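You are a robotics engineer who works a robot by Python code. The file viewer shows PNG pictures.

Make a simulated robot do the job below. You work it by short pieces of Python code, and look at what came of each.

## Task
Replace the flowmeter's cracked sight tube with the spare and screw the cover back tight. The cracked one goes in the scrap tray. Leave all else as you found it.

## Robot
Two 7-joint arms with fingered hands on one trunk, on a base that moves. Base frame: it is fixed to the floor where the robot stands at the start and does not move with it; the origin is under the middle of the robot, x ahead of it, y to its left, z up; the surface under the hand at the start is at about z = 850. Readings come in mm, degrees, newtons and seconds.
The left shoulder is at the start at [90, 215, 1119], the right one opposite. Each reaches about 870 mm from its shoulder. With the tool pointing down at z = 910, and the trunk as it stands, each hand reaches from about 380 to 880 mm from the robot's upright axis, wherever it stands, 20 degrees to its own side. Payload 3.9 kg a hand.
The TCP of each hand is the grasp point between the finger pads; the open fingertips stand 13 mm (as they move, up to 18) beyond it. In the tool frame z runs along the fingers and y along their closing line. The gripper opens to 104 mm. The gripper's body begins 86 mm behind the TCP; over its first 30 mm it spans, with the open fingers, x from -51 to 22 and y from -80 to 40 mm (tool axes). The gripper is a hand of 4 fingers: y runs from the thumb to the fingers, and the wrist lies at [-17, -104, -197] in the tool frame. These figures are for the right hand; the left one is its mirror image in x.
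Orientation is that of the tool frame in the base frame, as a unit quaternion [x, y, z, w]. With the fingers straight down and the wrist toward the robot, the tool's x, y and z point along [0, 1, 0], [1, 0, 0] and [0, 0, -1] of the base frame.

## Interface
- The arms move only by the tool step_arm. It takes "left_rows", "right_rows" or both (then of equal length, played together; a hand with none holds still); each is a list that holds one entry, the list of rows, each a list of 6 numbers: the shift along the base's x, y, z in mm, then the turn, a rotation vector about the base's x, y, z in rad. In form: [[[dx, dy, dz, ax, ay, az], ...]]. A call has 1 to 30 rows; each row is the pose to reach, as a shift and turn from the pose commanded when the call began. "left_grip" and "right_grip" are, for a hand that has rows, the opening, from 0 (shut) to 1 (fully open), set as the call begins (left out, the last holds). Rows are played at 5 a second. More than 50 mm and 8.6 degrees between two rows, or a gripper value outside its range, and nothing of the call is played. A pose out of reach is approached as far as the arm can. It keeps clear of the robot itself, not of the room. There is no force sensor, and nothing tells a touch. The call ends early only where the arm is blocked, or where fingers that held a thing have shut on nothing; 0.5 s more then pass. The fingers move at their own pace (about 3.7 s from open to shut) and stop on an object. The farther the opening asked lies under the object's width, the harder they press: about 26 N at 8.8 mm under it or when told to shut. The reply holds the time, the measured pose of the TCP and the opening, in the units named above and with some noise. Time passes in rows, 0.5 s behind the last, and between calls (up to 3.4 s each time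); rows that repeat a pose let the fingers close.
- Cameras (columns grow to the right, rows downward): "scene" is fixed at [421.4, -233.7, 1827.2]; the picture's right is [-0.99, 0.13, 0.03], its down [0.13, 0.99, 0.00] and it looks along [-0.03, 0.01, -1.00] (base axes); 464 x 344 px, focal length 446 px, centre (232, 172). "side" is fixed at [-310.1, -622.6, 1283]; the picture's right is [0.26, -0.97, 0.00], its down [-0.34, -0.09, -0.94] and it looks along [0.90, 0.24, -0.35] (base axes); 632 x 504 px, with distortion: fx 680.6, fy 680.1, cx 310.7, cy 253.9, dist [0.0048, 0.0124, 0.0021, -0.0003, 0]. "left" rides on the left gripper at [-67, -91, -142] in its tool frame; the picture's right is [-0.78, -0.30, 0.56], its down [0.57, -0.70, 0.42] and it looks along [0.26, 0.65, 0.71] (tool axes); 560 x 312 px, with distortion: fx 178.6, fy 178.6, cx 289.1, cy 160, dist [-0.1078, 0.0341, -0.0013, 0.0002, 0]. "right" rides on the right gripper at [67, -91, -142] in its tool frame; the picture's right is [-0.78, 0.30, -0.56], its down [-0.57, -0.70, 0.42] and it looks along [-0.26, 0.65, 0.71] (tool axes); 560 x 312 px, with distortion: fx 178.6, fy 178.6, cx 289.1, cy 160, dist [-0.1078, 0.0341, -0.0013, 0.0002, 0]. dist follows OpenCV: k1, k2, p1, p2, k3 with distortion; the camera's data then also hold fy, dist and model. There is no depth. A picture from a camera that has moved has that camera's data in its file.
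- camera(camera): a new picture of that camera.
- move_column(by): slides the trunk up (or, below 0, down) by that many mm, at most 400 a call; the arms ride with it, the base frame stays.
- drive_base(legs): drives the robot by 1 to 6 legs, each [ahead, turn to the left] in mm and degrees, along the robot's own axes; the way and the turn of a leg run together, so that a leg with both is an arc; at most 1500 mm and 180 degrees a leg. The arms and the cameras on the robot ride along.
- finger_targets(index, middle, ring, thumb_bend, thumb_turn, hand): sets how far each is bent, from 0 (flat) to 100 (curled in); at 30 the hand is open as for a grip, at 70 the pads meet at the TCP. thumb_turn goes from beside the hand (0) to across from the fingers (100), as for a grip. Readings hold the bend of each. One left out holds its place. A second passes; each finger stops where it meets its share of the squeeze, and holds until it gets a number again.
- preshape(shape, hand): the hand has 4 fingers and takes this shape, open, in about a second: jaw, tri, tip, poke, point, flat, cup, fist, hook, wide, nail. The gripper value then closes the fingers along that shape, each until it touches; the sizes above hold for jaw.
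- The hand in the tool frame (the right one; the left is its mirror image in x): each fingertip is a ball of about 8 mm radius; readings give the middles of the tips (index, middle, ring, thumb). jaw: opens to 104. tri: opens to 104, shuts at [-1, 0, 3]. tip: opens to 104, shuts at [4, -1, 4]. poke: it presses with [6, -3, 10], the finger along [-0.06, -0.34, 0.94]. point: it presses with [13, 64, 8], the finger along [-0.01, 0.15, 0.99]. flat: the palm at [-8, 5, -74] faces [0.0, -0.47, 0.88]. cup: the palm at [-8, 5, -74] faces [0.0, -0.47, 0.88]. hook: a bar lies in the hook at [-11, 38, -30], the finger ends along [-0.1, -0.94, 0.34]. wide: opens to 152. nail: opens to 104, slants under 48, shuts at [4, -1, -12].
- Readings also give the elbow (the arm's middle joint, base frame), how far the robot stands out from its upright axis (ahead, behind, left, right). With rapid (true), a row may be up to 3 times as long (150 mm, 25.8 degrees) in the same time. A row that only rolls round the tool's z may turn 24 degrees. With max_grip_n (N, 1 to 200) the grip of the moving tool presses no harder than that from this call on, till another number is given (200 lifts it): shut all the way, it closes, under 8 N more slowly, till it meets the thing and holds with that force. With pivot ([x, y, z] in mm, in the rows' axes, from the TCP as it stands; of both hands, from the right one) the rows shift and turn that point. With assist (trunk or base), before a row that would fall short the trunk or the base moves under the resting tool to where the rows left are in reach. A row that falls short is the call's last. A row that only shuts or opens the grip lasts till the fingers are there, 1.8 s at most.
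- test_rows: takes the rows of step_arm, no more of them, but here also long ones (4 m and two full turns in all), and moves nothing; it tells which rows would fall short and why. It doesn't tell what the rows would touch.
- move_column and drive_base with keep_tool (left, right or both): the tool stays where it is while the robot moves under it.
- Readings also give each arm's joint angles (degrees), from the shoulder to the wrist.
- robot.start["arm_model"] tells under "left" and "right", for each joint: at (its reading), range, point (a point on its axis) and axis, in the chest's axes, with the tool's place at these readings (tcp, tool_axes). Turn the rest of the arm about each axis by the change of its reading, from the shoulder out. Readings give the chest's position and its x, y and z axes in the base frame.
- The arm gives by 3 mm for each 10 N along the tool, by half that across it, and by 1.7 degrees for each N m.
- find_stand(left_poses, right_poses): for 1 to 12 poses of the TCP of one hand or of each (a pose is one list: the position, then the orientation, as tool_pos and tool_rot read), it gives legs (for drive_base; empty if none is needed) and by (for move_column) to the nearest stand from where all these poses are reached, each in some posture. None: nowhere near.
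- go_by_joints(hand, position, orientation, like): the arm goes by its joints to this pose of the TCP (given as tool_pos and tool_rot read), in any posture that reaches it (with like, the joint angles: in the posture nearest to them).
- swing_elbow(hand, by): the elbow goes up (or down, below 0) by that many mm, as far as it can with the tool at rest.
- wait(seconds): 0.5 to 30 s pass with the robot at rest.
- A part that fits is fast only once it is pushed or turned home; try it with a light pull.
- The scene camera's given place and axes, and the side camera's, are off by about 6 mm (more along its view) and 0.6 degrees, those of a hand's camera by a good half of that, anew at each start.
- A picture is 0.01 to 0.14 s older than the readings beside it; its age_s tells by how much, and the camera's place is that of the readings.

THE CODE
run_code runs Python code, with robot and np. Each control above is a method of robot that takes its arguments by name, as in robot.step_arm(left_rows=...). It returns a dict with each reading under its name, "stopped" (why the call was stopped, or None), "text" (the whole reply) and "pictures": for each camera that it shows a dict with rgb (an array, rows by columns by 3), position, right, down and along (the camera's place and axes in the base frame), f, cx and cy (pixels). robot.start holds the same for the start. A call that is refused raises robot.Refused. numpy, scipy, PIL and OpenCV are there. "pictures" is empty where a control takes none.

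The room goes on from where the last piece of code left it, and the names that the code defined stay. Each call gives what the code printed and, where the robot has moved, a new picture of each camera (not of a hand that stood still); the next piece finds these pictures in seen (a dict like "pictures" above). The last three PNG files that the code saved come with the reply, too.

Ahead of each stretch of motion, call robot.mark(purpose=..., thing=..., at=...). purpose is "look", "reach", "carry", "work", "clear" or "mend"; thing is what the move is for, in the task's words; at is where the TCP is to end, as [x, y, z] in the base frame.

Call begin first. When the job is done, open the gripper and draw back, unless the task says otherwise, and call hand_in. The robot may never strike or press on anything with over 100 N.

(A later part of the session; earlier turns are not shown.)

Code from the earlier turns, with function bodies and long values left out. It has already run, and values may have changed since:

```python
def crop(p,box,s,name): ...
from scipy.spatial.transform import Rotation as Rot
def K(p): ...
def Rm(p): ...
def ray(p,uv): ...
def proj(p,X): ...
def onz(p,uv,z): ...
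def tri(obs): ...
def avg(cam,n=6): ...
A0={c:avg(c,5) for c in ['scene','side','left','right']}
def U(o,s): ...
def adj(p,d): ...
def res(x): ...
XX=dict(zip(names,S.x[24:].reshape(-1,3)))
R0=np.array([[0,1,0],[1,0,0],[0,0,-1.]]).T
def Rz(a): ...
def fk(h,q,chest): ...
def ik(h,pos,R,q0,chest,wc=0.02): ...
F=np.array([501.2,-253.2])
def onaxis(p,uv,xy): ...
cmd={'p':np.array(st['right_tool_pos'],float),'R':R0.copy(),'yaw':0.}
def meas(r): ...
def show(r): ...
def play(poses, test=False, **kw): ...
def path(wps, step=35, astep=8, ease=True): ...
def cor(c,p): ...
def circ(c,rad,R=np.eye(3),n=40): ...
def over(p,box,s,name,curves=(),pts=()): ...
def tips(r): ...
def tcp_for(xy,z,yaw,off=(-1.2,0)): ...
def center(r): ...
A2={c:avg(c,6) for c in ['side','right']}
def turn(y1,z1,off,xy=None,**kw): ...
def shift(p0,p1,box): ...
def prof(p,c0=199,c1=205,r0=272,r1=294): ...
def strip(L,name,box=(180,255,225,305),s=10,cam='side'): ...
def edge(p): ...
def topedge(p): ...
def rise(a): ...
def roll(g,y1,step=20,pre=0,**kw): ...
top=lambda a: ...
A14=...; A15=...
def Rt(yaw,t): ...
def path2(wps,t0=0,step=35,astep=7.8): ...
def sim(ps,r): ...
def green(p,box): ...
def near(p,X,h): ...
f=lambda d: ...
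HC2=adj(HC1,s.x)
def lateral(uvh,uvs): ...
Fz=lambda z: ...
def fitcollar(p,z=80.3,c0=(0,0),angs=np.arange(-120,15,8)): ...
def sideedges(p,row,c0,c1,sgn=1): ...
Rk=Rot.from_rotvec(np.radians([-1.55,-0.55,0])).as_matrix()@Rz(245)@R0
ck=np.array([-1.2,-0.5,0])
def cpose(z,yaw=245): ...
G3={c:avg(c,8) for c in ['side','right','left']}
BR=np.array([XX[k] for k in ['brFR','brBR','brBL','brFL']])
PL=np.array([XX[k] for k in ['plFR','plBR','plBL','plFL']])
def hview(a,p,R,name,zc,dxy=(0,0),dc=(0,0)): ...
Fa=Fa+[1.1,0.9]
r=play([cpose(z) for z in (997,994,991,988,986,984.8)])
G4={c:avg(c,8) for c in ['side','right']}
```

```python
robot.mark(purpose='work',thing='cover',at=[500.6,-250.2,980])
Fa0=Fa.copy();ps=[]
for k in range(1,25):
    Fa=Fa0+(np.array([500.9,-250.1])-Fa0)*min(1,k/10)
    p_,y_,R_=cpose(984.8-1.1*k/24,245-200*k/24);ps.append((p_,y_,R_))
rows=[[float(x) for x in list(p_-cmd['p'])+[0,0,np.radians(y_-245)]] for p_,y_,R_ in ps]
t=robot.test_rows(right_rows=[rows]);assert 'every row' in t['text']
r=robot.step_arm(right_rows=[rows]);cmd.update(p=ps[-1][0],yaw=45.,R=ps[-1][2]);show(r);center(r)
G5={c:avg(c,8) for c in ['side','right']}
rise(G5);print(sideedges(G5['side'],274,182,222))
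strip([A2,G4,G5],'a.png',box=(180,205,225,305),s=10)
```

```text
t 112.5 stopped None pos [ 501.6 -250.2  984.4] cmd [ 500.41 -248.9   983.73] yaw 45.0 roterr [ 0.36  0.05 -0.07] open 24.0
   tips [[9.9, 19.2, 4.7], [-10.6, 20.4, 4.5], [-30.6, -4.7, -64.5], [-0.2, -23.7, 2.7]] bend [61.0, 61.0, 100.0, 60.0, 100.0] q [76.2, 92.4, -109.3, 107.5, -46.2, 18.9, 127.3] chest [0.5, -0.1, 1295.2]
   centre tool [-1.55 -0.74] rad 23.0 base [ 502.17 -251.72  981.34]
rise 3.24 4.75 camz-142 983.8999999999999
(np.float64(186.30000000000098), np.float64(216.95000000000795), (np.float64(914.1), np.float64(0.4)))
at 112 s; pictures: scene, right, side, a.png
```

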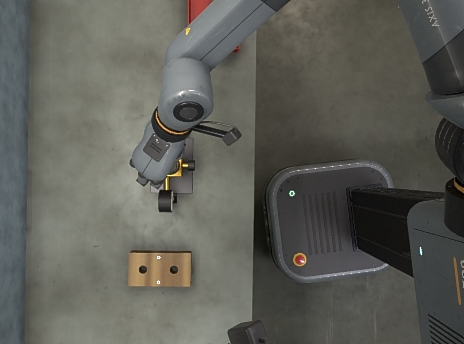

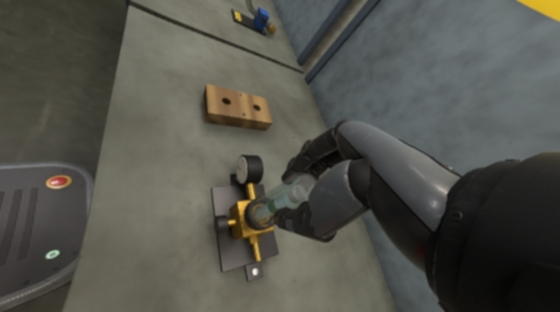

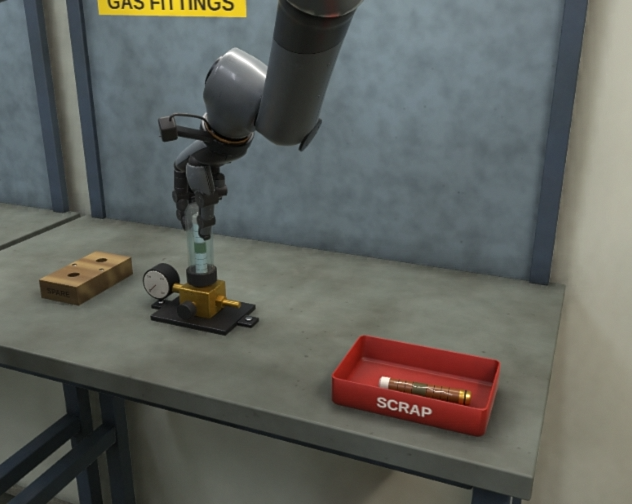

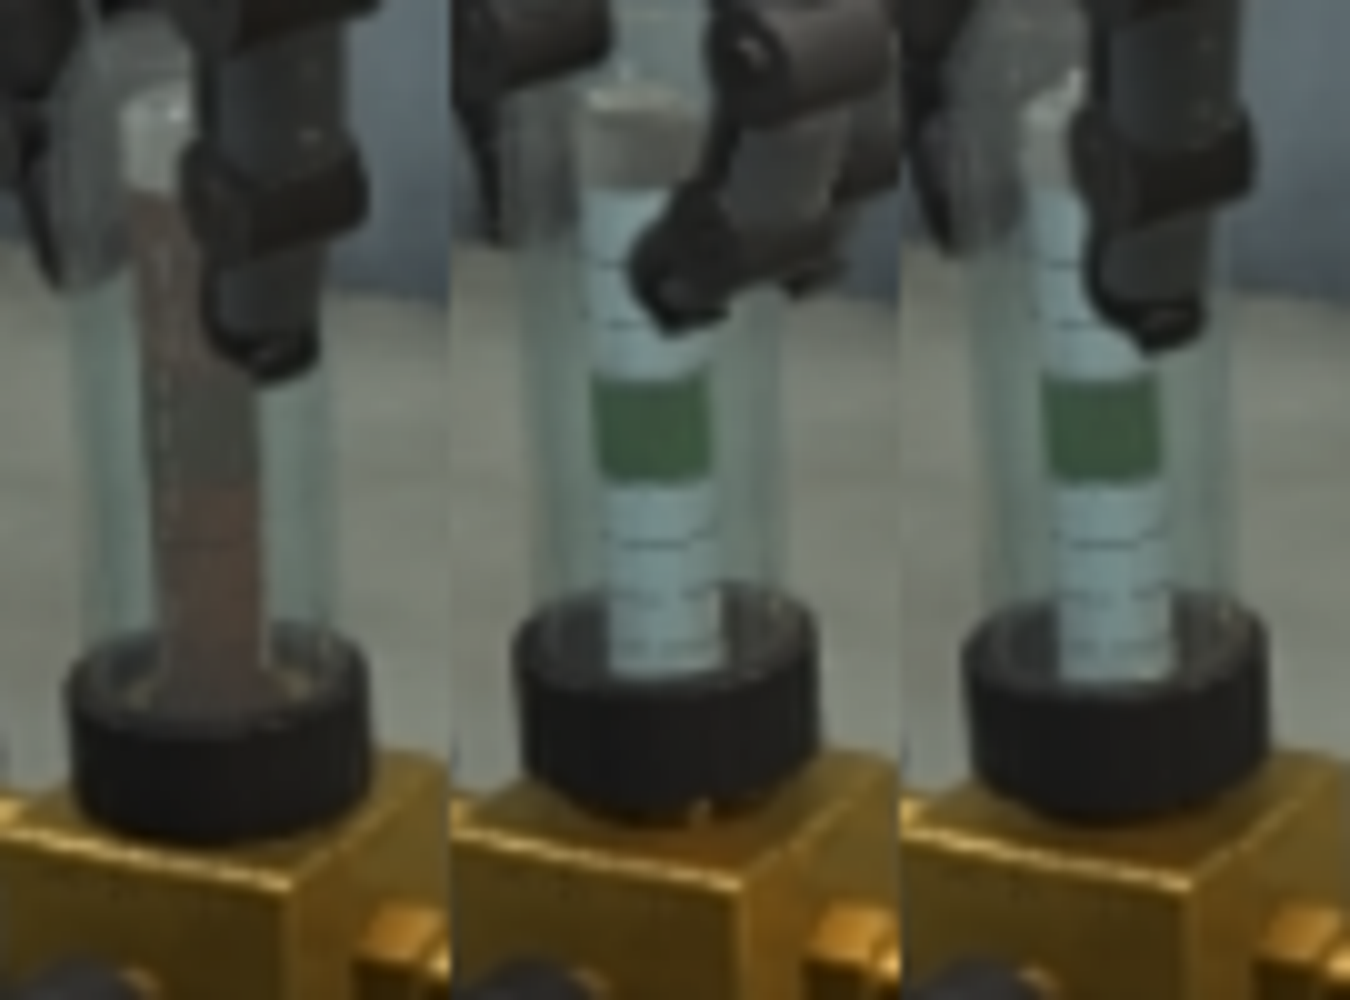

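```python
Fc=np.array([500.7,-250.2])
g=np.r_[Fc,984.3]
r=play([(cmd['p'],45,cmd['R'])]+[(g,45)]*2,right_grip=0.55)
t=play([(g,y) for y in range(60,369,14)],test=True);assert 'every row' in t['text']
r=roll(g,366);assert not r['stopped']
r=play([(g,366)],right_grip=0.0);center(r)
assert 20<r['right_opening']<34
t=play([(g,y) for y in range(350,44,-15)],test=True);assert 'every row' in t['text']
r=roll(g+[0,0,-1.4],48,step=15);center(r)
G6={c:avg(c,8) for c in ['side','right']}
rise(G6)
strip([A2,G5,G6],'a.png',box=(180,205,225,305),s=10)
```

```text
t 114.3 stopped None pos [ 499.8 -250.8  984.4] cmd [ 500.7 -250.2  984.3] yaw 45.0 roterr [ 0.02 -0.26 -0.03] open 57.3
   tips [[9.8, 36.2, 4.0], [-11.1, 35.8, 3.7], [-30.0, -6.8, -54.2], [0.2, -37.6, 3.8]] bend [48.0, 48.0, 95.0, 48.0, 100.0] q [81.8, 92.0, -114.8, 107.8, -49.0, 18.1, 130.1] chest [1.1, -0.9, 1296.3]
every row is in reach
t 118.3 stopped None pos [ 499.5 -251.1  983.4] cmd [ 500.7 -250.2  984.3] yaw 366.0 roterr [0.08 0.09 0.16] open 57.3
   tips [[9.8, 36.2, 4.0], [-11.1, 35.8, 3.7], [-30.0, -6.8, -54.2], [0.2, -37.6, 3.8]] bend [48.0, 48.0, 95.0, 48.0, 100.0] q [101.7, 86.9, -123.7, 117.7, -125.2, 31.3, -112.9] chest [1.1, -0.7, 1294.9]
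t 120.2 stopped None pos [ 501.  -250.4  984. ] cmd [ 500.7 -250.2  984.3] yaw 366.0 roterr [0.39 0.26 0.  ] open 27.1
   tips [[9.2, 20.7, 4.6], [-10.7, 19.9, 4.3], [-30.3, -7.5, -59.3], [-1.5, -22.8, 3.4]] bend [60.0, 61.0, 98.0, 60.0, 100.0] q [101.6, 86.9, -123.7, 117.6, -125.3, 31.3, -112.6] chest [1.5, -0.4, 1294.8]
   centre tool [ 0.07 -0.12] rad 22.7 base [ 500.86 -250.32  981.  ]
every row is in reach
t 125.3 stopped None pos [ 501.2 -250.4  982.8] cmd [ 500.7 -250.2  982.9] yaw 48.0 roterr [ 0.36 -0.02 -0.45] open 23.4
   tips [[8.6, 19.9, 3.8], [-11.2, 19.2, 3.5], [-29.7, -4.7, -64.9], [-0.9, -23.8, 2.6]] bend [60.0, 62.0, 100.0, 60.0, 100.0] q [69.6, 92.2, -99.9, 106.3, -52.6, 23.0, 130.3] chest [0.8, 0.2, 1293.7]
   centre tool [-0.57 -0.99] rad 22.8 base [ 500.96 -251.5   979.79]
rise 2.7 3.06 camz-142 983.3
at 125 s; pictures: scene, side, a.png
```

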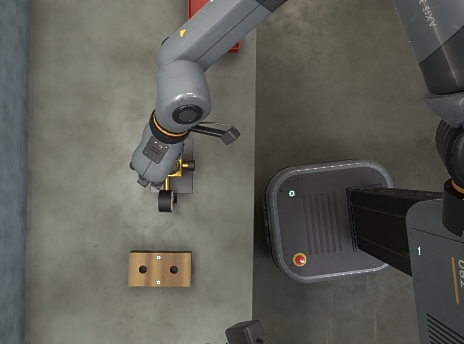

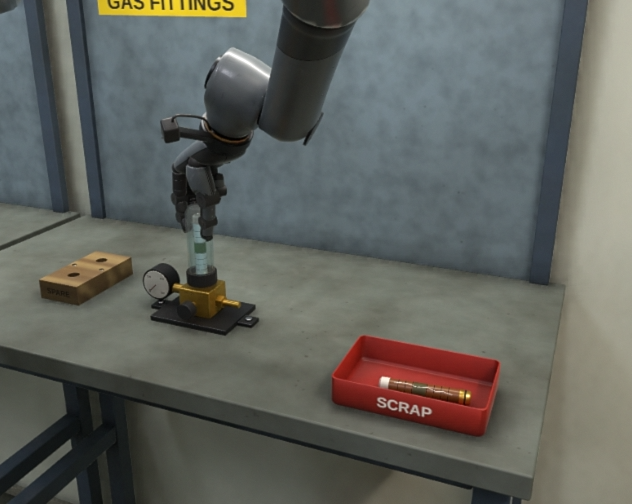

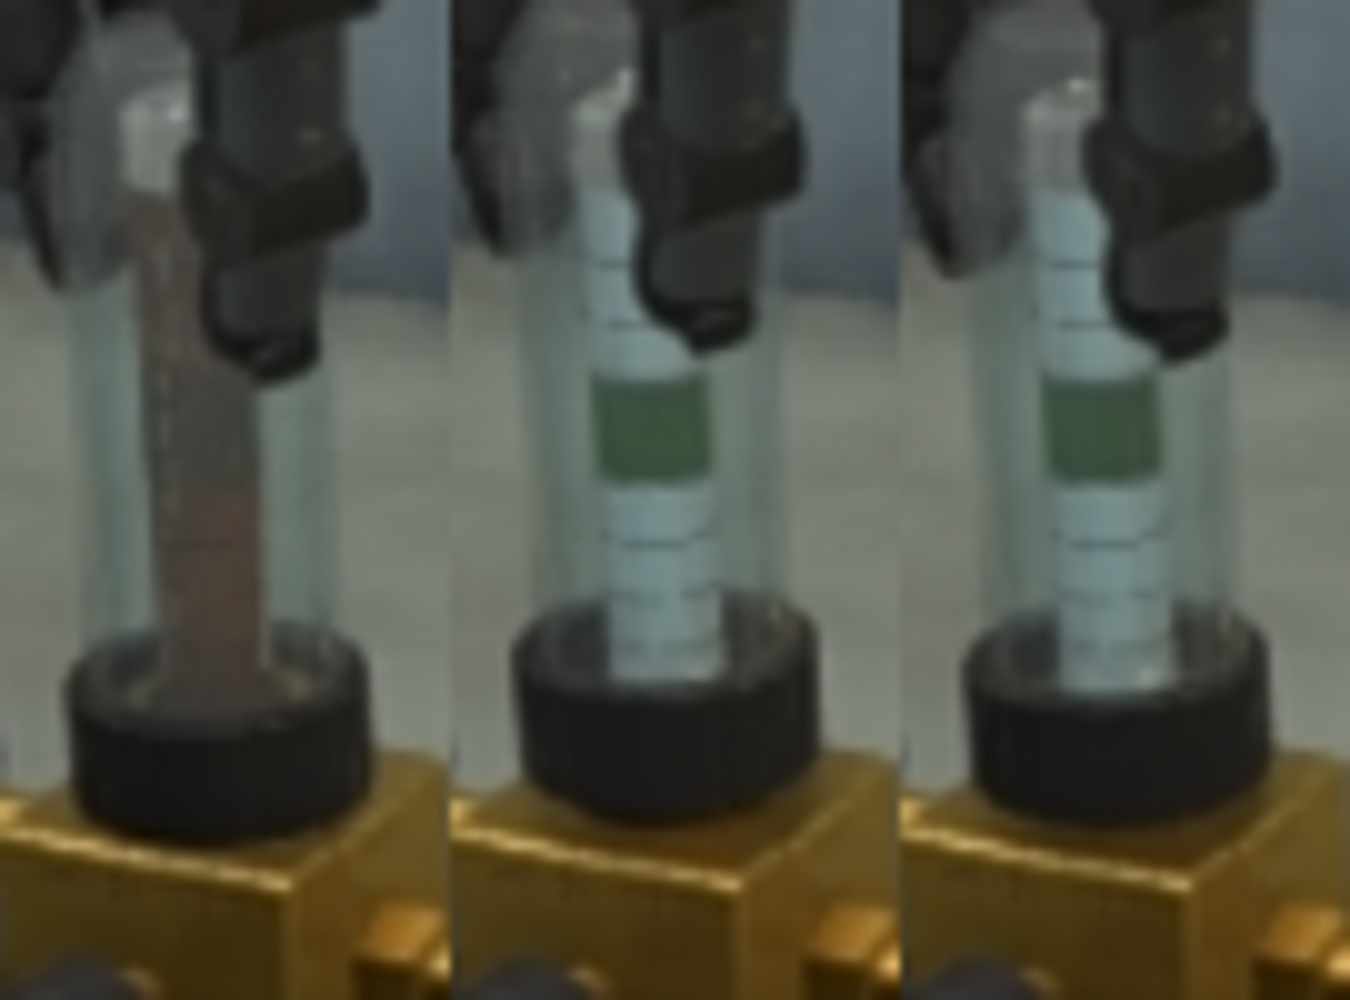

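```python
def stroke(z,yend,dz):
    g=np.r_[Fc,z]
    t=play([(g,y) for y in range(60,369,14)],test=True);assert 'every row' in t['text']
    r=roll(g,366,pre=4,right_grip=0.55);assert not r['stopped']
    r=play([(g,366)],right_grip=0.0);center(r)
    assert 20<r['right_opening']<34
    r=roll(g+[0,0,dz],yend,step=15);center(r);assert not r['stopped']
    a={c:avg(c,8) for c in ['side','right']};rise(a);return r,a
r,G7=stroke(982.5,48,-1.4)
assert 0.9<top(G7)<1.8
r,G8=stroke(980.8,150,-1.0)
strip([A2,G7,G8],'a.png',box=(180,205,225,305),s=10)
```

```text
every row is in reach
t 131.2 stopped None pos [ 500.1 -250.9  983. ] cmd [ 500.7 -250.2  982.5] yaw 366.0 roterr [ 0.01 -0.16  0.16] open 56.9
   tips [[9.0, 35.6, 3.8], [-11.1, 37.2, 3.4], [-30.9, -6.8, -53.5], [0.3, -38.0, 3.4]] bend [48.0, 48.0, 95.0, 49.0, 100.0] q [97.7, 87.9, -119.6, 118.0, -126.3, 32.2, -113.5] chest [1.4, -0.9, 1295.9]
t 133.2 stopped None pos [ 500.6 -250.6  982.6] cmd [ 500.7 -250.2  982.5] yaw 366.0 roterr [ 0.25 -0.07 -0.25] open 26.3
   tips [[9.8, 20.1, 3.6], [-11.2, 19.8, 4.2], [-31.0, -6.1, -60.6], [0.4, -22.6, 3.5]] bend [60.0, 61.0, 99.0, 60.0, 100.0] q [97.5, 87.8, -119.4, 117.9, -126.4, 32.4, -113.0] chest [1.6, -1.0, 1295.9]
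   centre tool [-0.41 -0.04] rad 22.6 base [ 500.61 -251.    979.6 ]
t 138.3 stopped None pos [ 500.  -250.3  980.1] cmd [ 500.7 -250.2  981.1] yaw 48.0 roterr [ 0.19  0.17 -0.2 ] open 23.8
   tips [[9.8, 20.1, 3.6], [-11.2, 19.8, 4.2], [-29.5, -3.6, -65.0], [-0.5, -22.4, 2.2]] bend [60.0, 61.0, 100.0, 60.0, 100.0] q [66.5, 92.0, -96.3, 106.0, -54.3, 24.0, 131.4] chest [1.2, 0.5, 1293.0]
   centre tool [-0.42  0.08] rad 22.5 base [ 500.35 -250.51  977.1 ]
rise 1.05 1.33 camz-142 981.3999999999999
every row is in reach
t 144.2 stopped None pos [ 499.5 -251.7  981. ] cmd [ 500.7 -250.2  980.8] yaw 366.0 roterr [ 0.09 -0.08  0.08] open 56.7
   tips [[10.5, 35.5, 4.5], [-10.4, 37.2, 3.3], [-30.1, -6.8, -54.0], [0.0, -38.4, 2.6]] bend [48.0, 48.0, 95.0, 49.0, 100.0] q [98.6, 87.7, -120.6, 117.9, -126.2, 32.0, -113.1] chest [-0.4, -0.5, 1292.6]
t 146.1 stopped None pos [ 499.7 -251.6  980.5] cmd [ 500.7 -250.2  980.8] yaw 366.0 roterr [0.16 0.01 0.  ] open 27.7
   tips [[8.7, 22.5, 3.9], [-11.0, 20.6, 2.9], [-30.1, -7.3, -57.8], [-2.5, -22.8, 2.6]] bend [59.0, 61.0, 98.0, 60.0, 100.0] q [98.5, 87.5, -120.5, 117.8, -126.2, 32.1, -112.8] chest [-0.6, -0.5, 1292.6]
   centre tool [0.89 0.4 ] rad 23.4 base [ 500.   -250.66  977.5 ]
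t 149.7 stopped None pos [ 499.9 -250.8  979.6] cmd [ 500.7 -250.2  979.8] yaw 150.0 roterr [-0.16  0.04  0.  ] open 25.3
   tips [[8.4, 20.8, 3.4], [-11.1, 20.2, 3.3], [-29.8, -5.2, -64.6], [-1.4, -23.1, 2.2]] bend [60.0, 61.0, 100.0, 60.0, 100.0] q [70.4, 62.1, -90.4, 68.9, -54.2, 91.5, 43.6] chest [0.4, -0.2, 1296.1]
   centre tool [-0.71 -0.21] rad 22.9 base [ 500.44 -250.3   976.6 ]
rise -0.0 0.31 camz-142 980.3
at 150 s; pictures: scene, right, side, a.png
```

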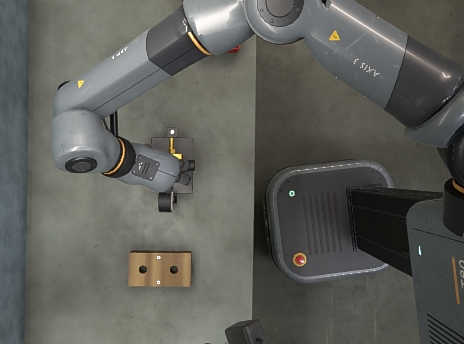

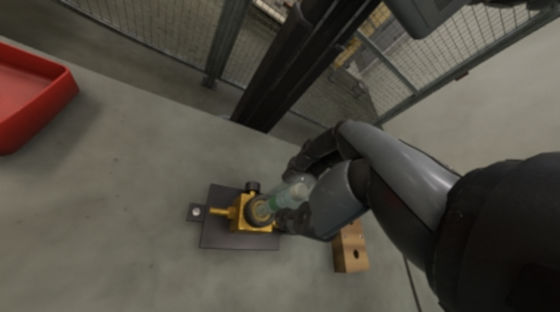

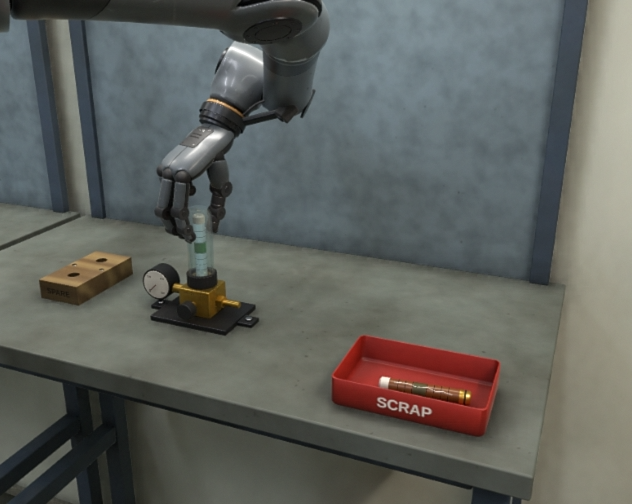

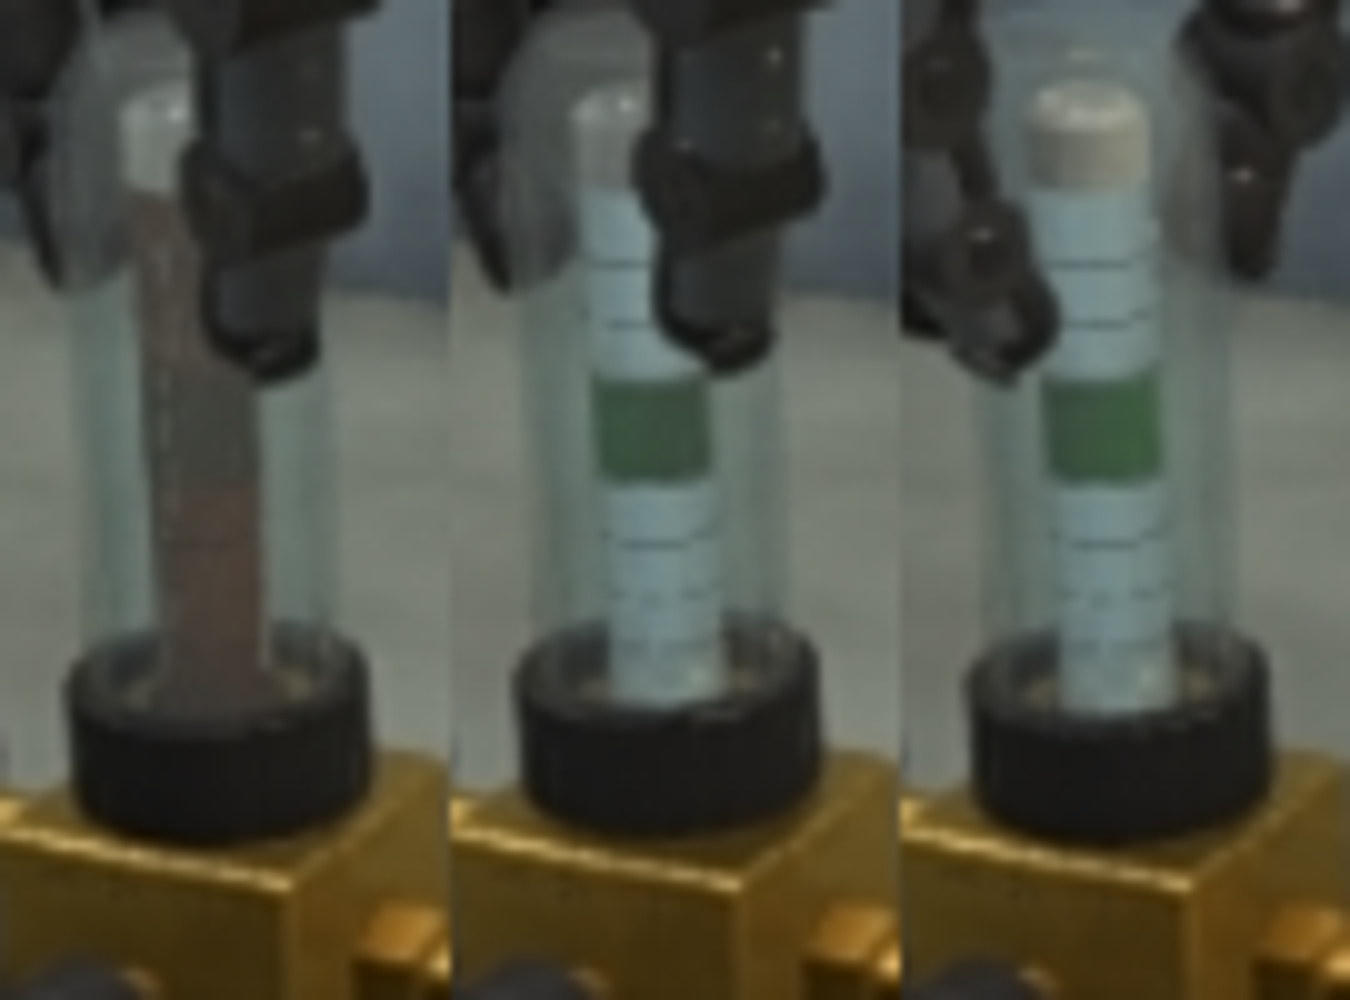

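```python
def lag(r): return np.degrees(Rot.from_matrix(meas(r)[1]@cmd['R'].T).as_rotvec())[2]
g=cmd['p'].copy()
r=play([(g,y) for y in np.linspace(144,112,6)]);center(r)
G9={c:avg(c,10) for c in ['side','right']};rise(G9)
strip([A2,G8,G9],'a.png',box=(180,255,225,305),s=10)
strip([G8,G9],'b.png',box=(235,150,335,245),s=8,cam='right')
```

```text
t 151.3 stopped None pos [ 499.9 -251.2  980.4] cmd [ 500.7 -250.2  979.8] yaw 112.0 roterr [-0.25  0.07  0.37] open 25.3
   tips [[8.4, 20.8, 3.4], [-10.9, 19.8, 4.8], [-29.8, -5.2, -64.6], [-4.4, -22.7, 3.1]] bend [60.0, 61.0, 100.0, 60.0, 100.0] q [63.4, 73.5, -86.4, 79.9, -45.0, 71.1, 69.9] chest [0.0, 0.3, 1294.8]
   centre tool [-0.18 -0.31] rad 22.8 base [ 500.18 -251.43  977.4 ]
rise -0.36 -0.11 camz-142 979.8999999999999
at 151 s; pictures: scene, right, side, a.png, b.png
```

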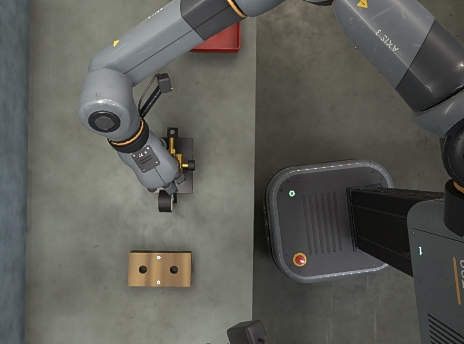

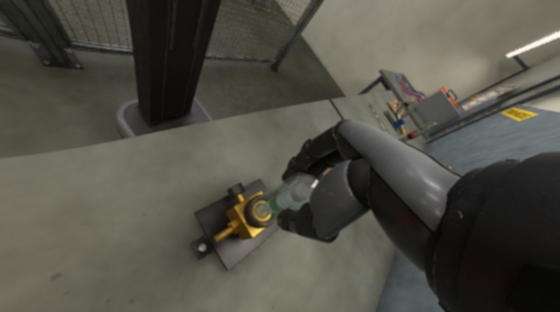

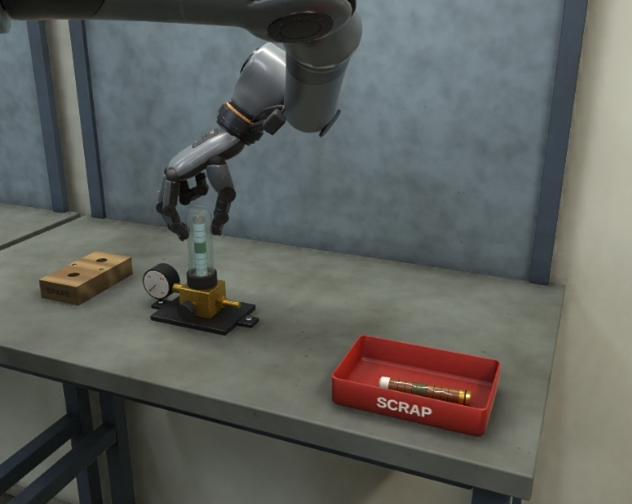

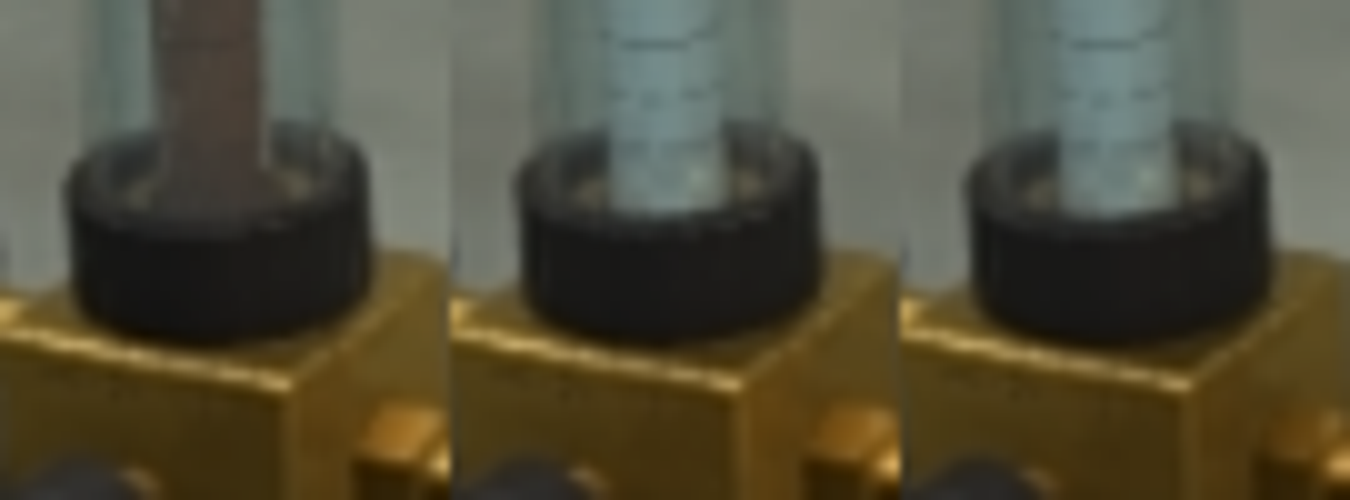

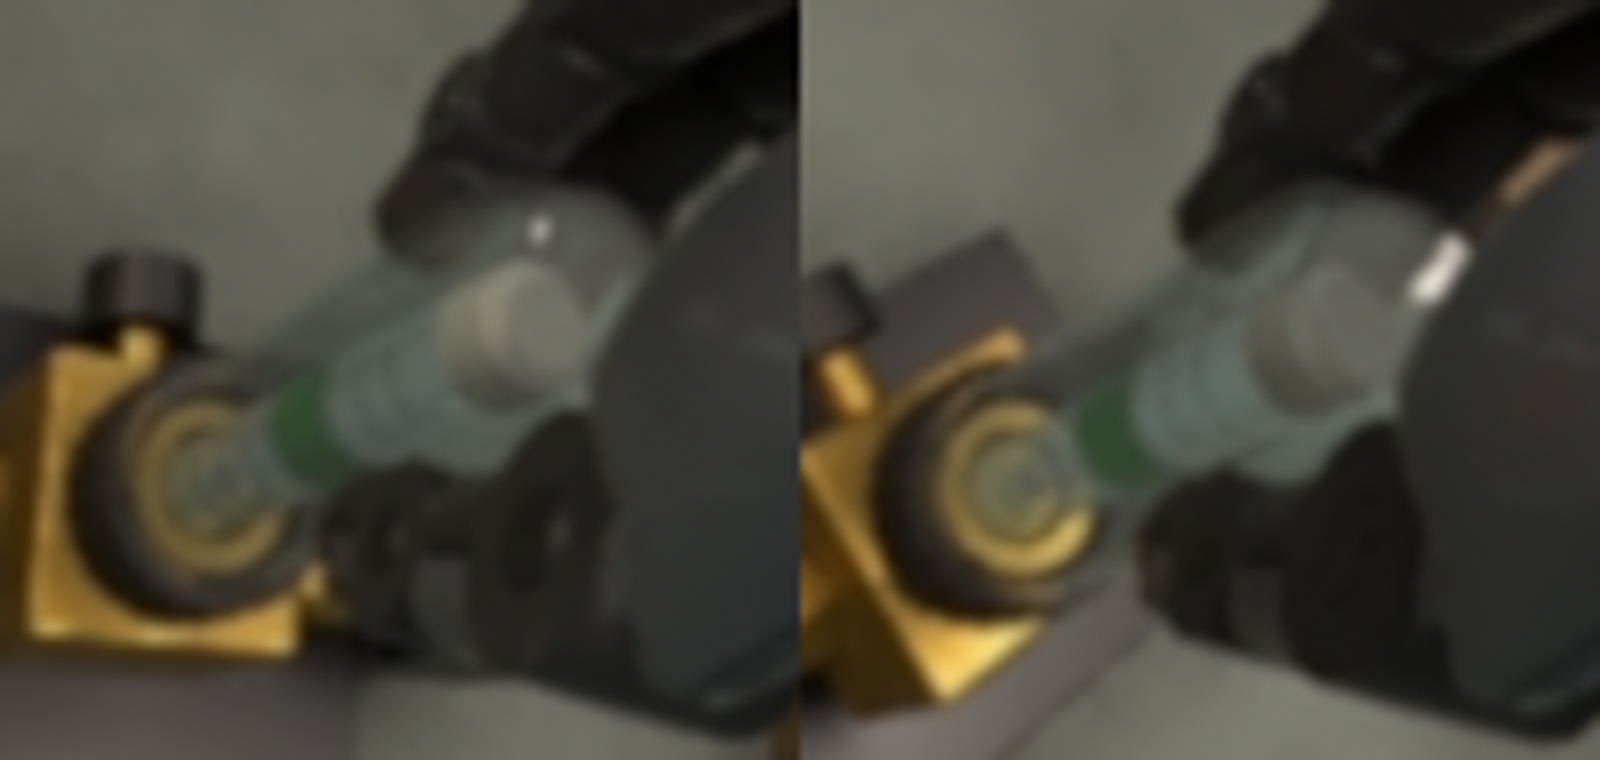

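```python
r=play([(g,y) for y in np.linspace(107,92,4)]);center(r)
G10={c:avg(c,10) for c in ['side','right']};rise(G10)
strip([A2,G9,G10],'a.png',box=(180,255,225,305),s=10)
strip([G9,G10],'b.png',box=(235,150,335,245),s=8,cam='right')
```

```text
t 152.6 stopped None pos [ 502.  -250.   978.6] cmd [ 500.7 -250.2  979.8] yaw 92.0 roterr [ 0.23 -0.23  0.86] open 24.5
   tips [[10.0, 21.2, 3.3], [-11.0, 18.7, 3.0], [-29.8, -5.2, -64.6], [-6.0, -21.7, 1.3]] bend [60.0, 62.0, 100.0, 60.0, 100.0] q [60.1, 80.0, -85.2, 88.1, -42.5, 57.1, 83.5] chest [1.5, -1.2, 1295.7]
   centre tool [ 1.9  -0.21] rad 22.9 base [ 500.12 -250.3   975.59]
rise -0.48 -0.0 camz-142 978.5
at 153 s; pictures: scene, right, side, a.png, b.png
```

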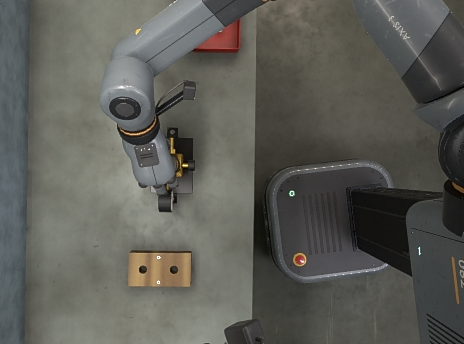

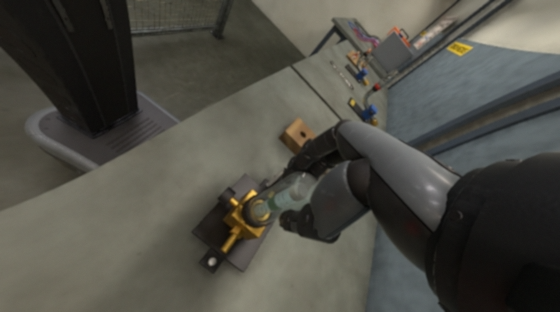

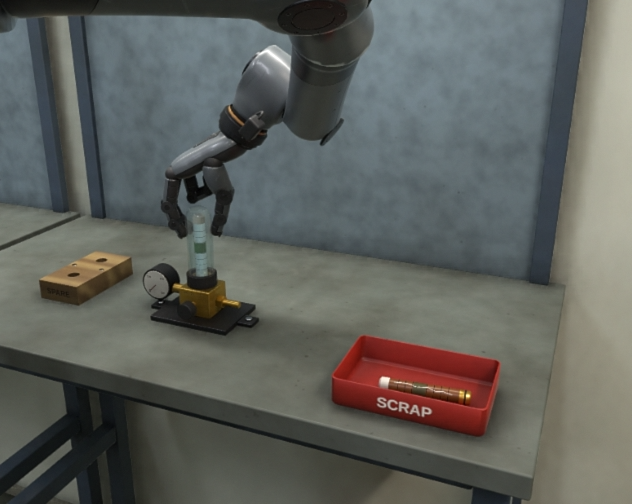

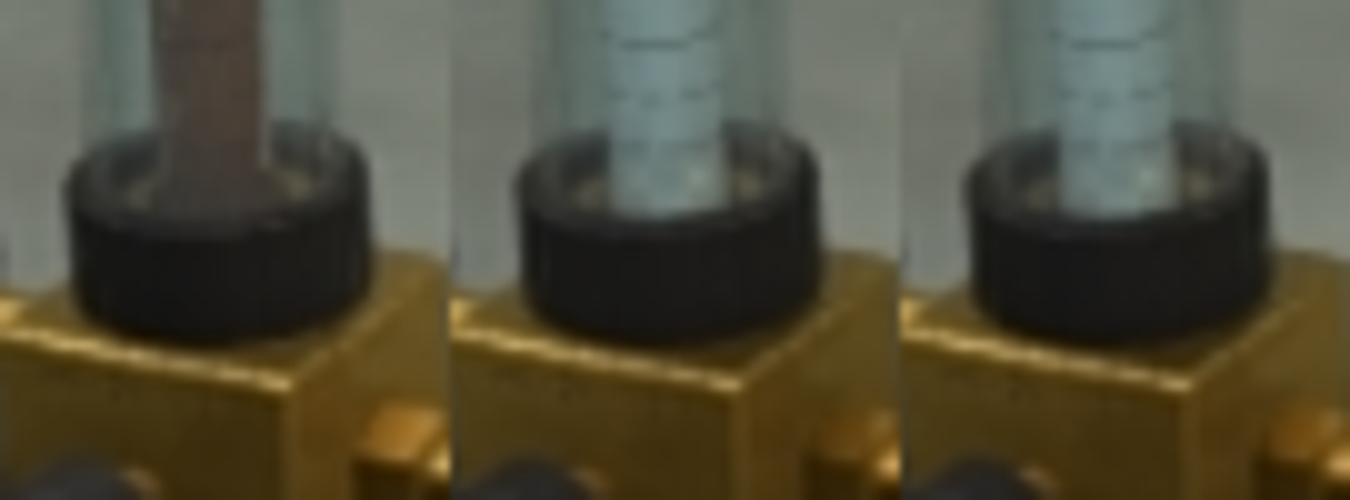

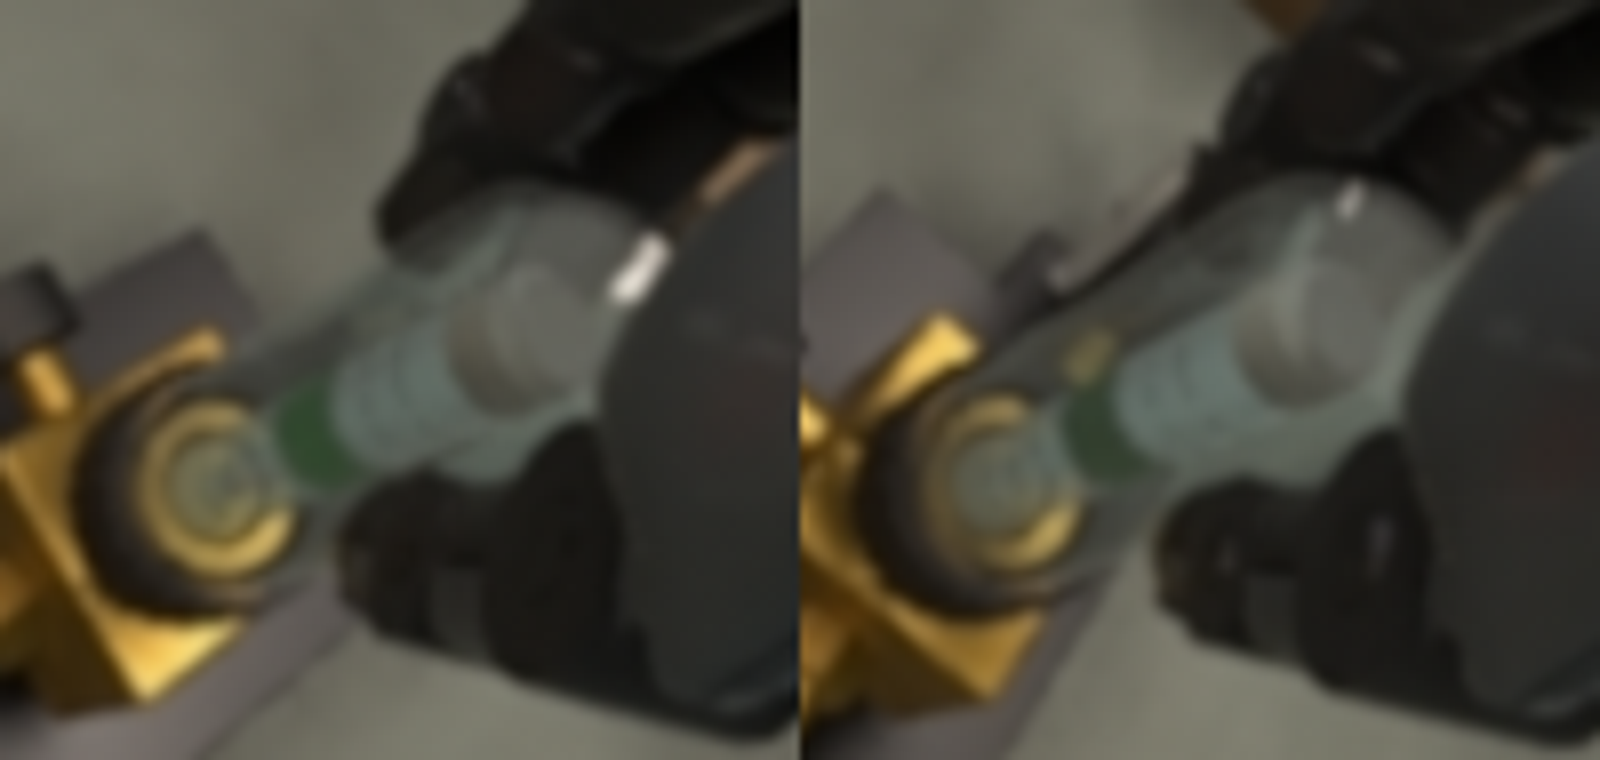

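```python
robot.mark(purpose='clear',thing='cover',at=[470,-370,1110])
ps=[(g,92)]*4+path([(g[0],g[1],1030,92),(496,-268,1075,91),(470,-370,1110,85)],step=28)
t=play(ps,test=True);assert 'every row' in t['text']
r=play(ps,right_grip=1.0)
E={c:avg(c,8) for c in ['side','scene','right']};rise(E)
strip([A0,E],'a.png',box=(135,195,265,340),s=6)
strip([A0,E],'b.png',box=(110,0,260,300),s=3,cam='scene')
```

```text
every row is in reach
t 157.1 stopped None pos [ 470.1 -371.  1110.6] cmd [ 470. -370. 1110.] yaw 85.0 roterr [-0.12 -0.11  0.19] open 103.6
   tips [[12.1, 59.1, 2.3], [-11.0, 60.2, 3.7], [-29.9, -7.1, -53.9], [-0.3, -59.8, 1.2]] bend [30.0, 30.0, 95.0, 30.0, 98.0] q [66.1, 102.4, -83.7, 90.9, -35.4, 72.2, 82.5] chest [-0.5, -0.8, 1291.5]
rise 0.16 -0.21 camz-142 1110.1000000000001
at 157 s; pictures: scene, right, side, a.png, b.png
```

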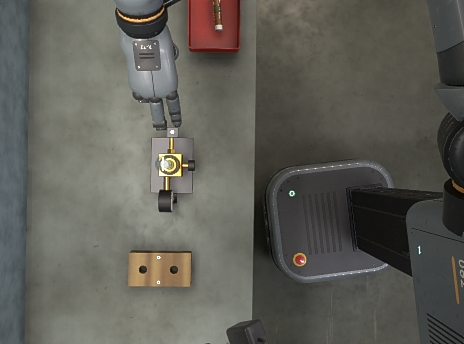

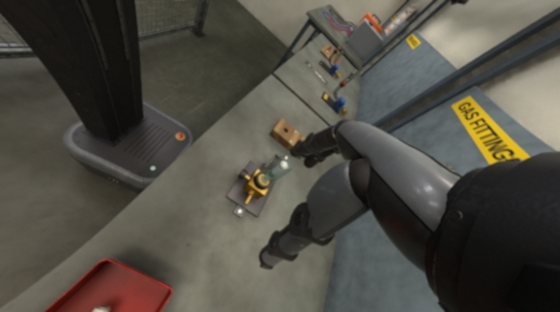

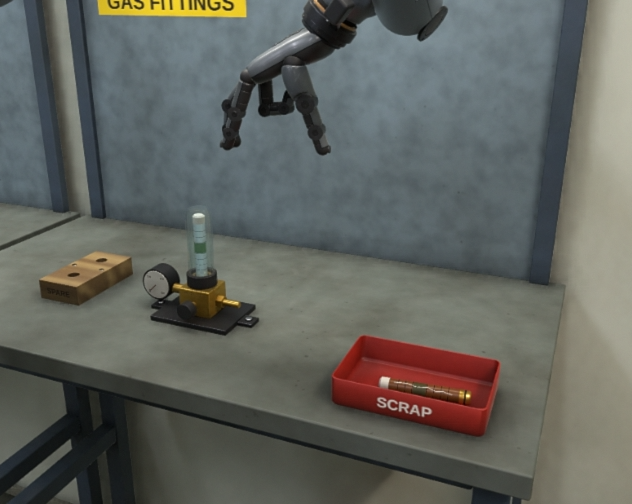

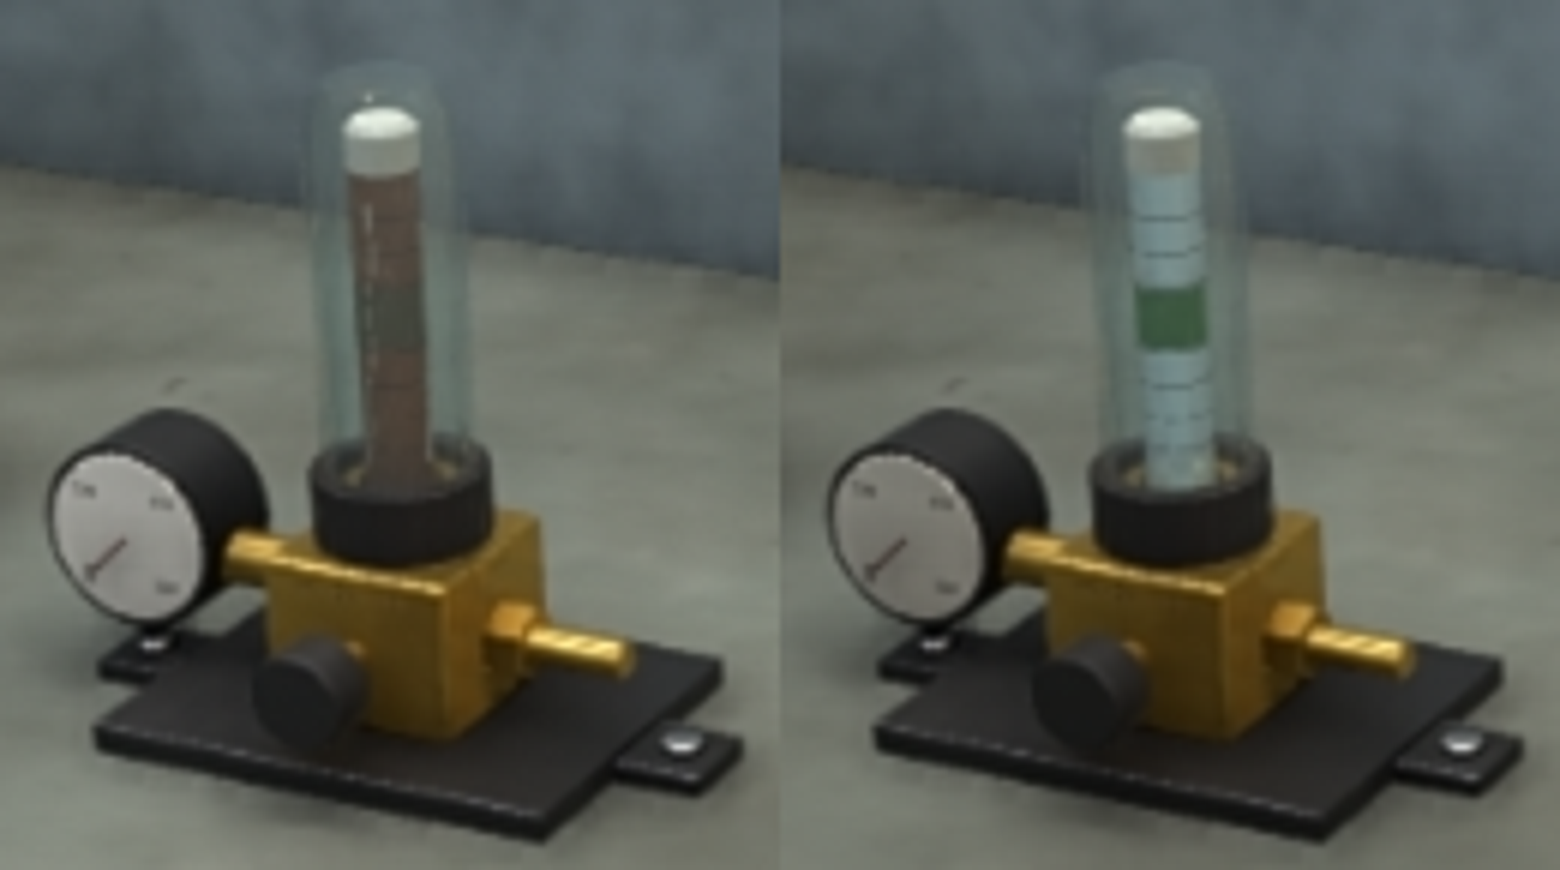

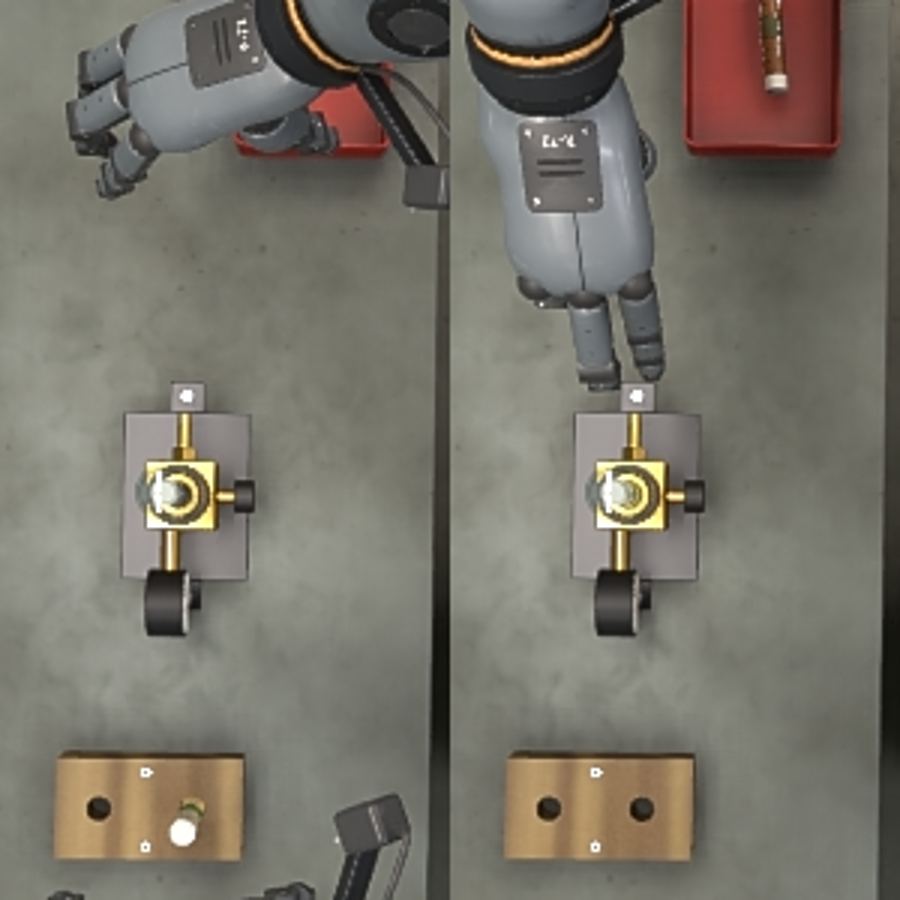

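Request:
hand_in()

```text
Handed in.
```

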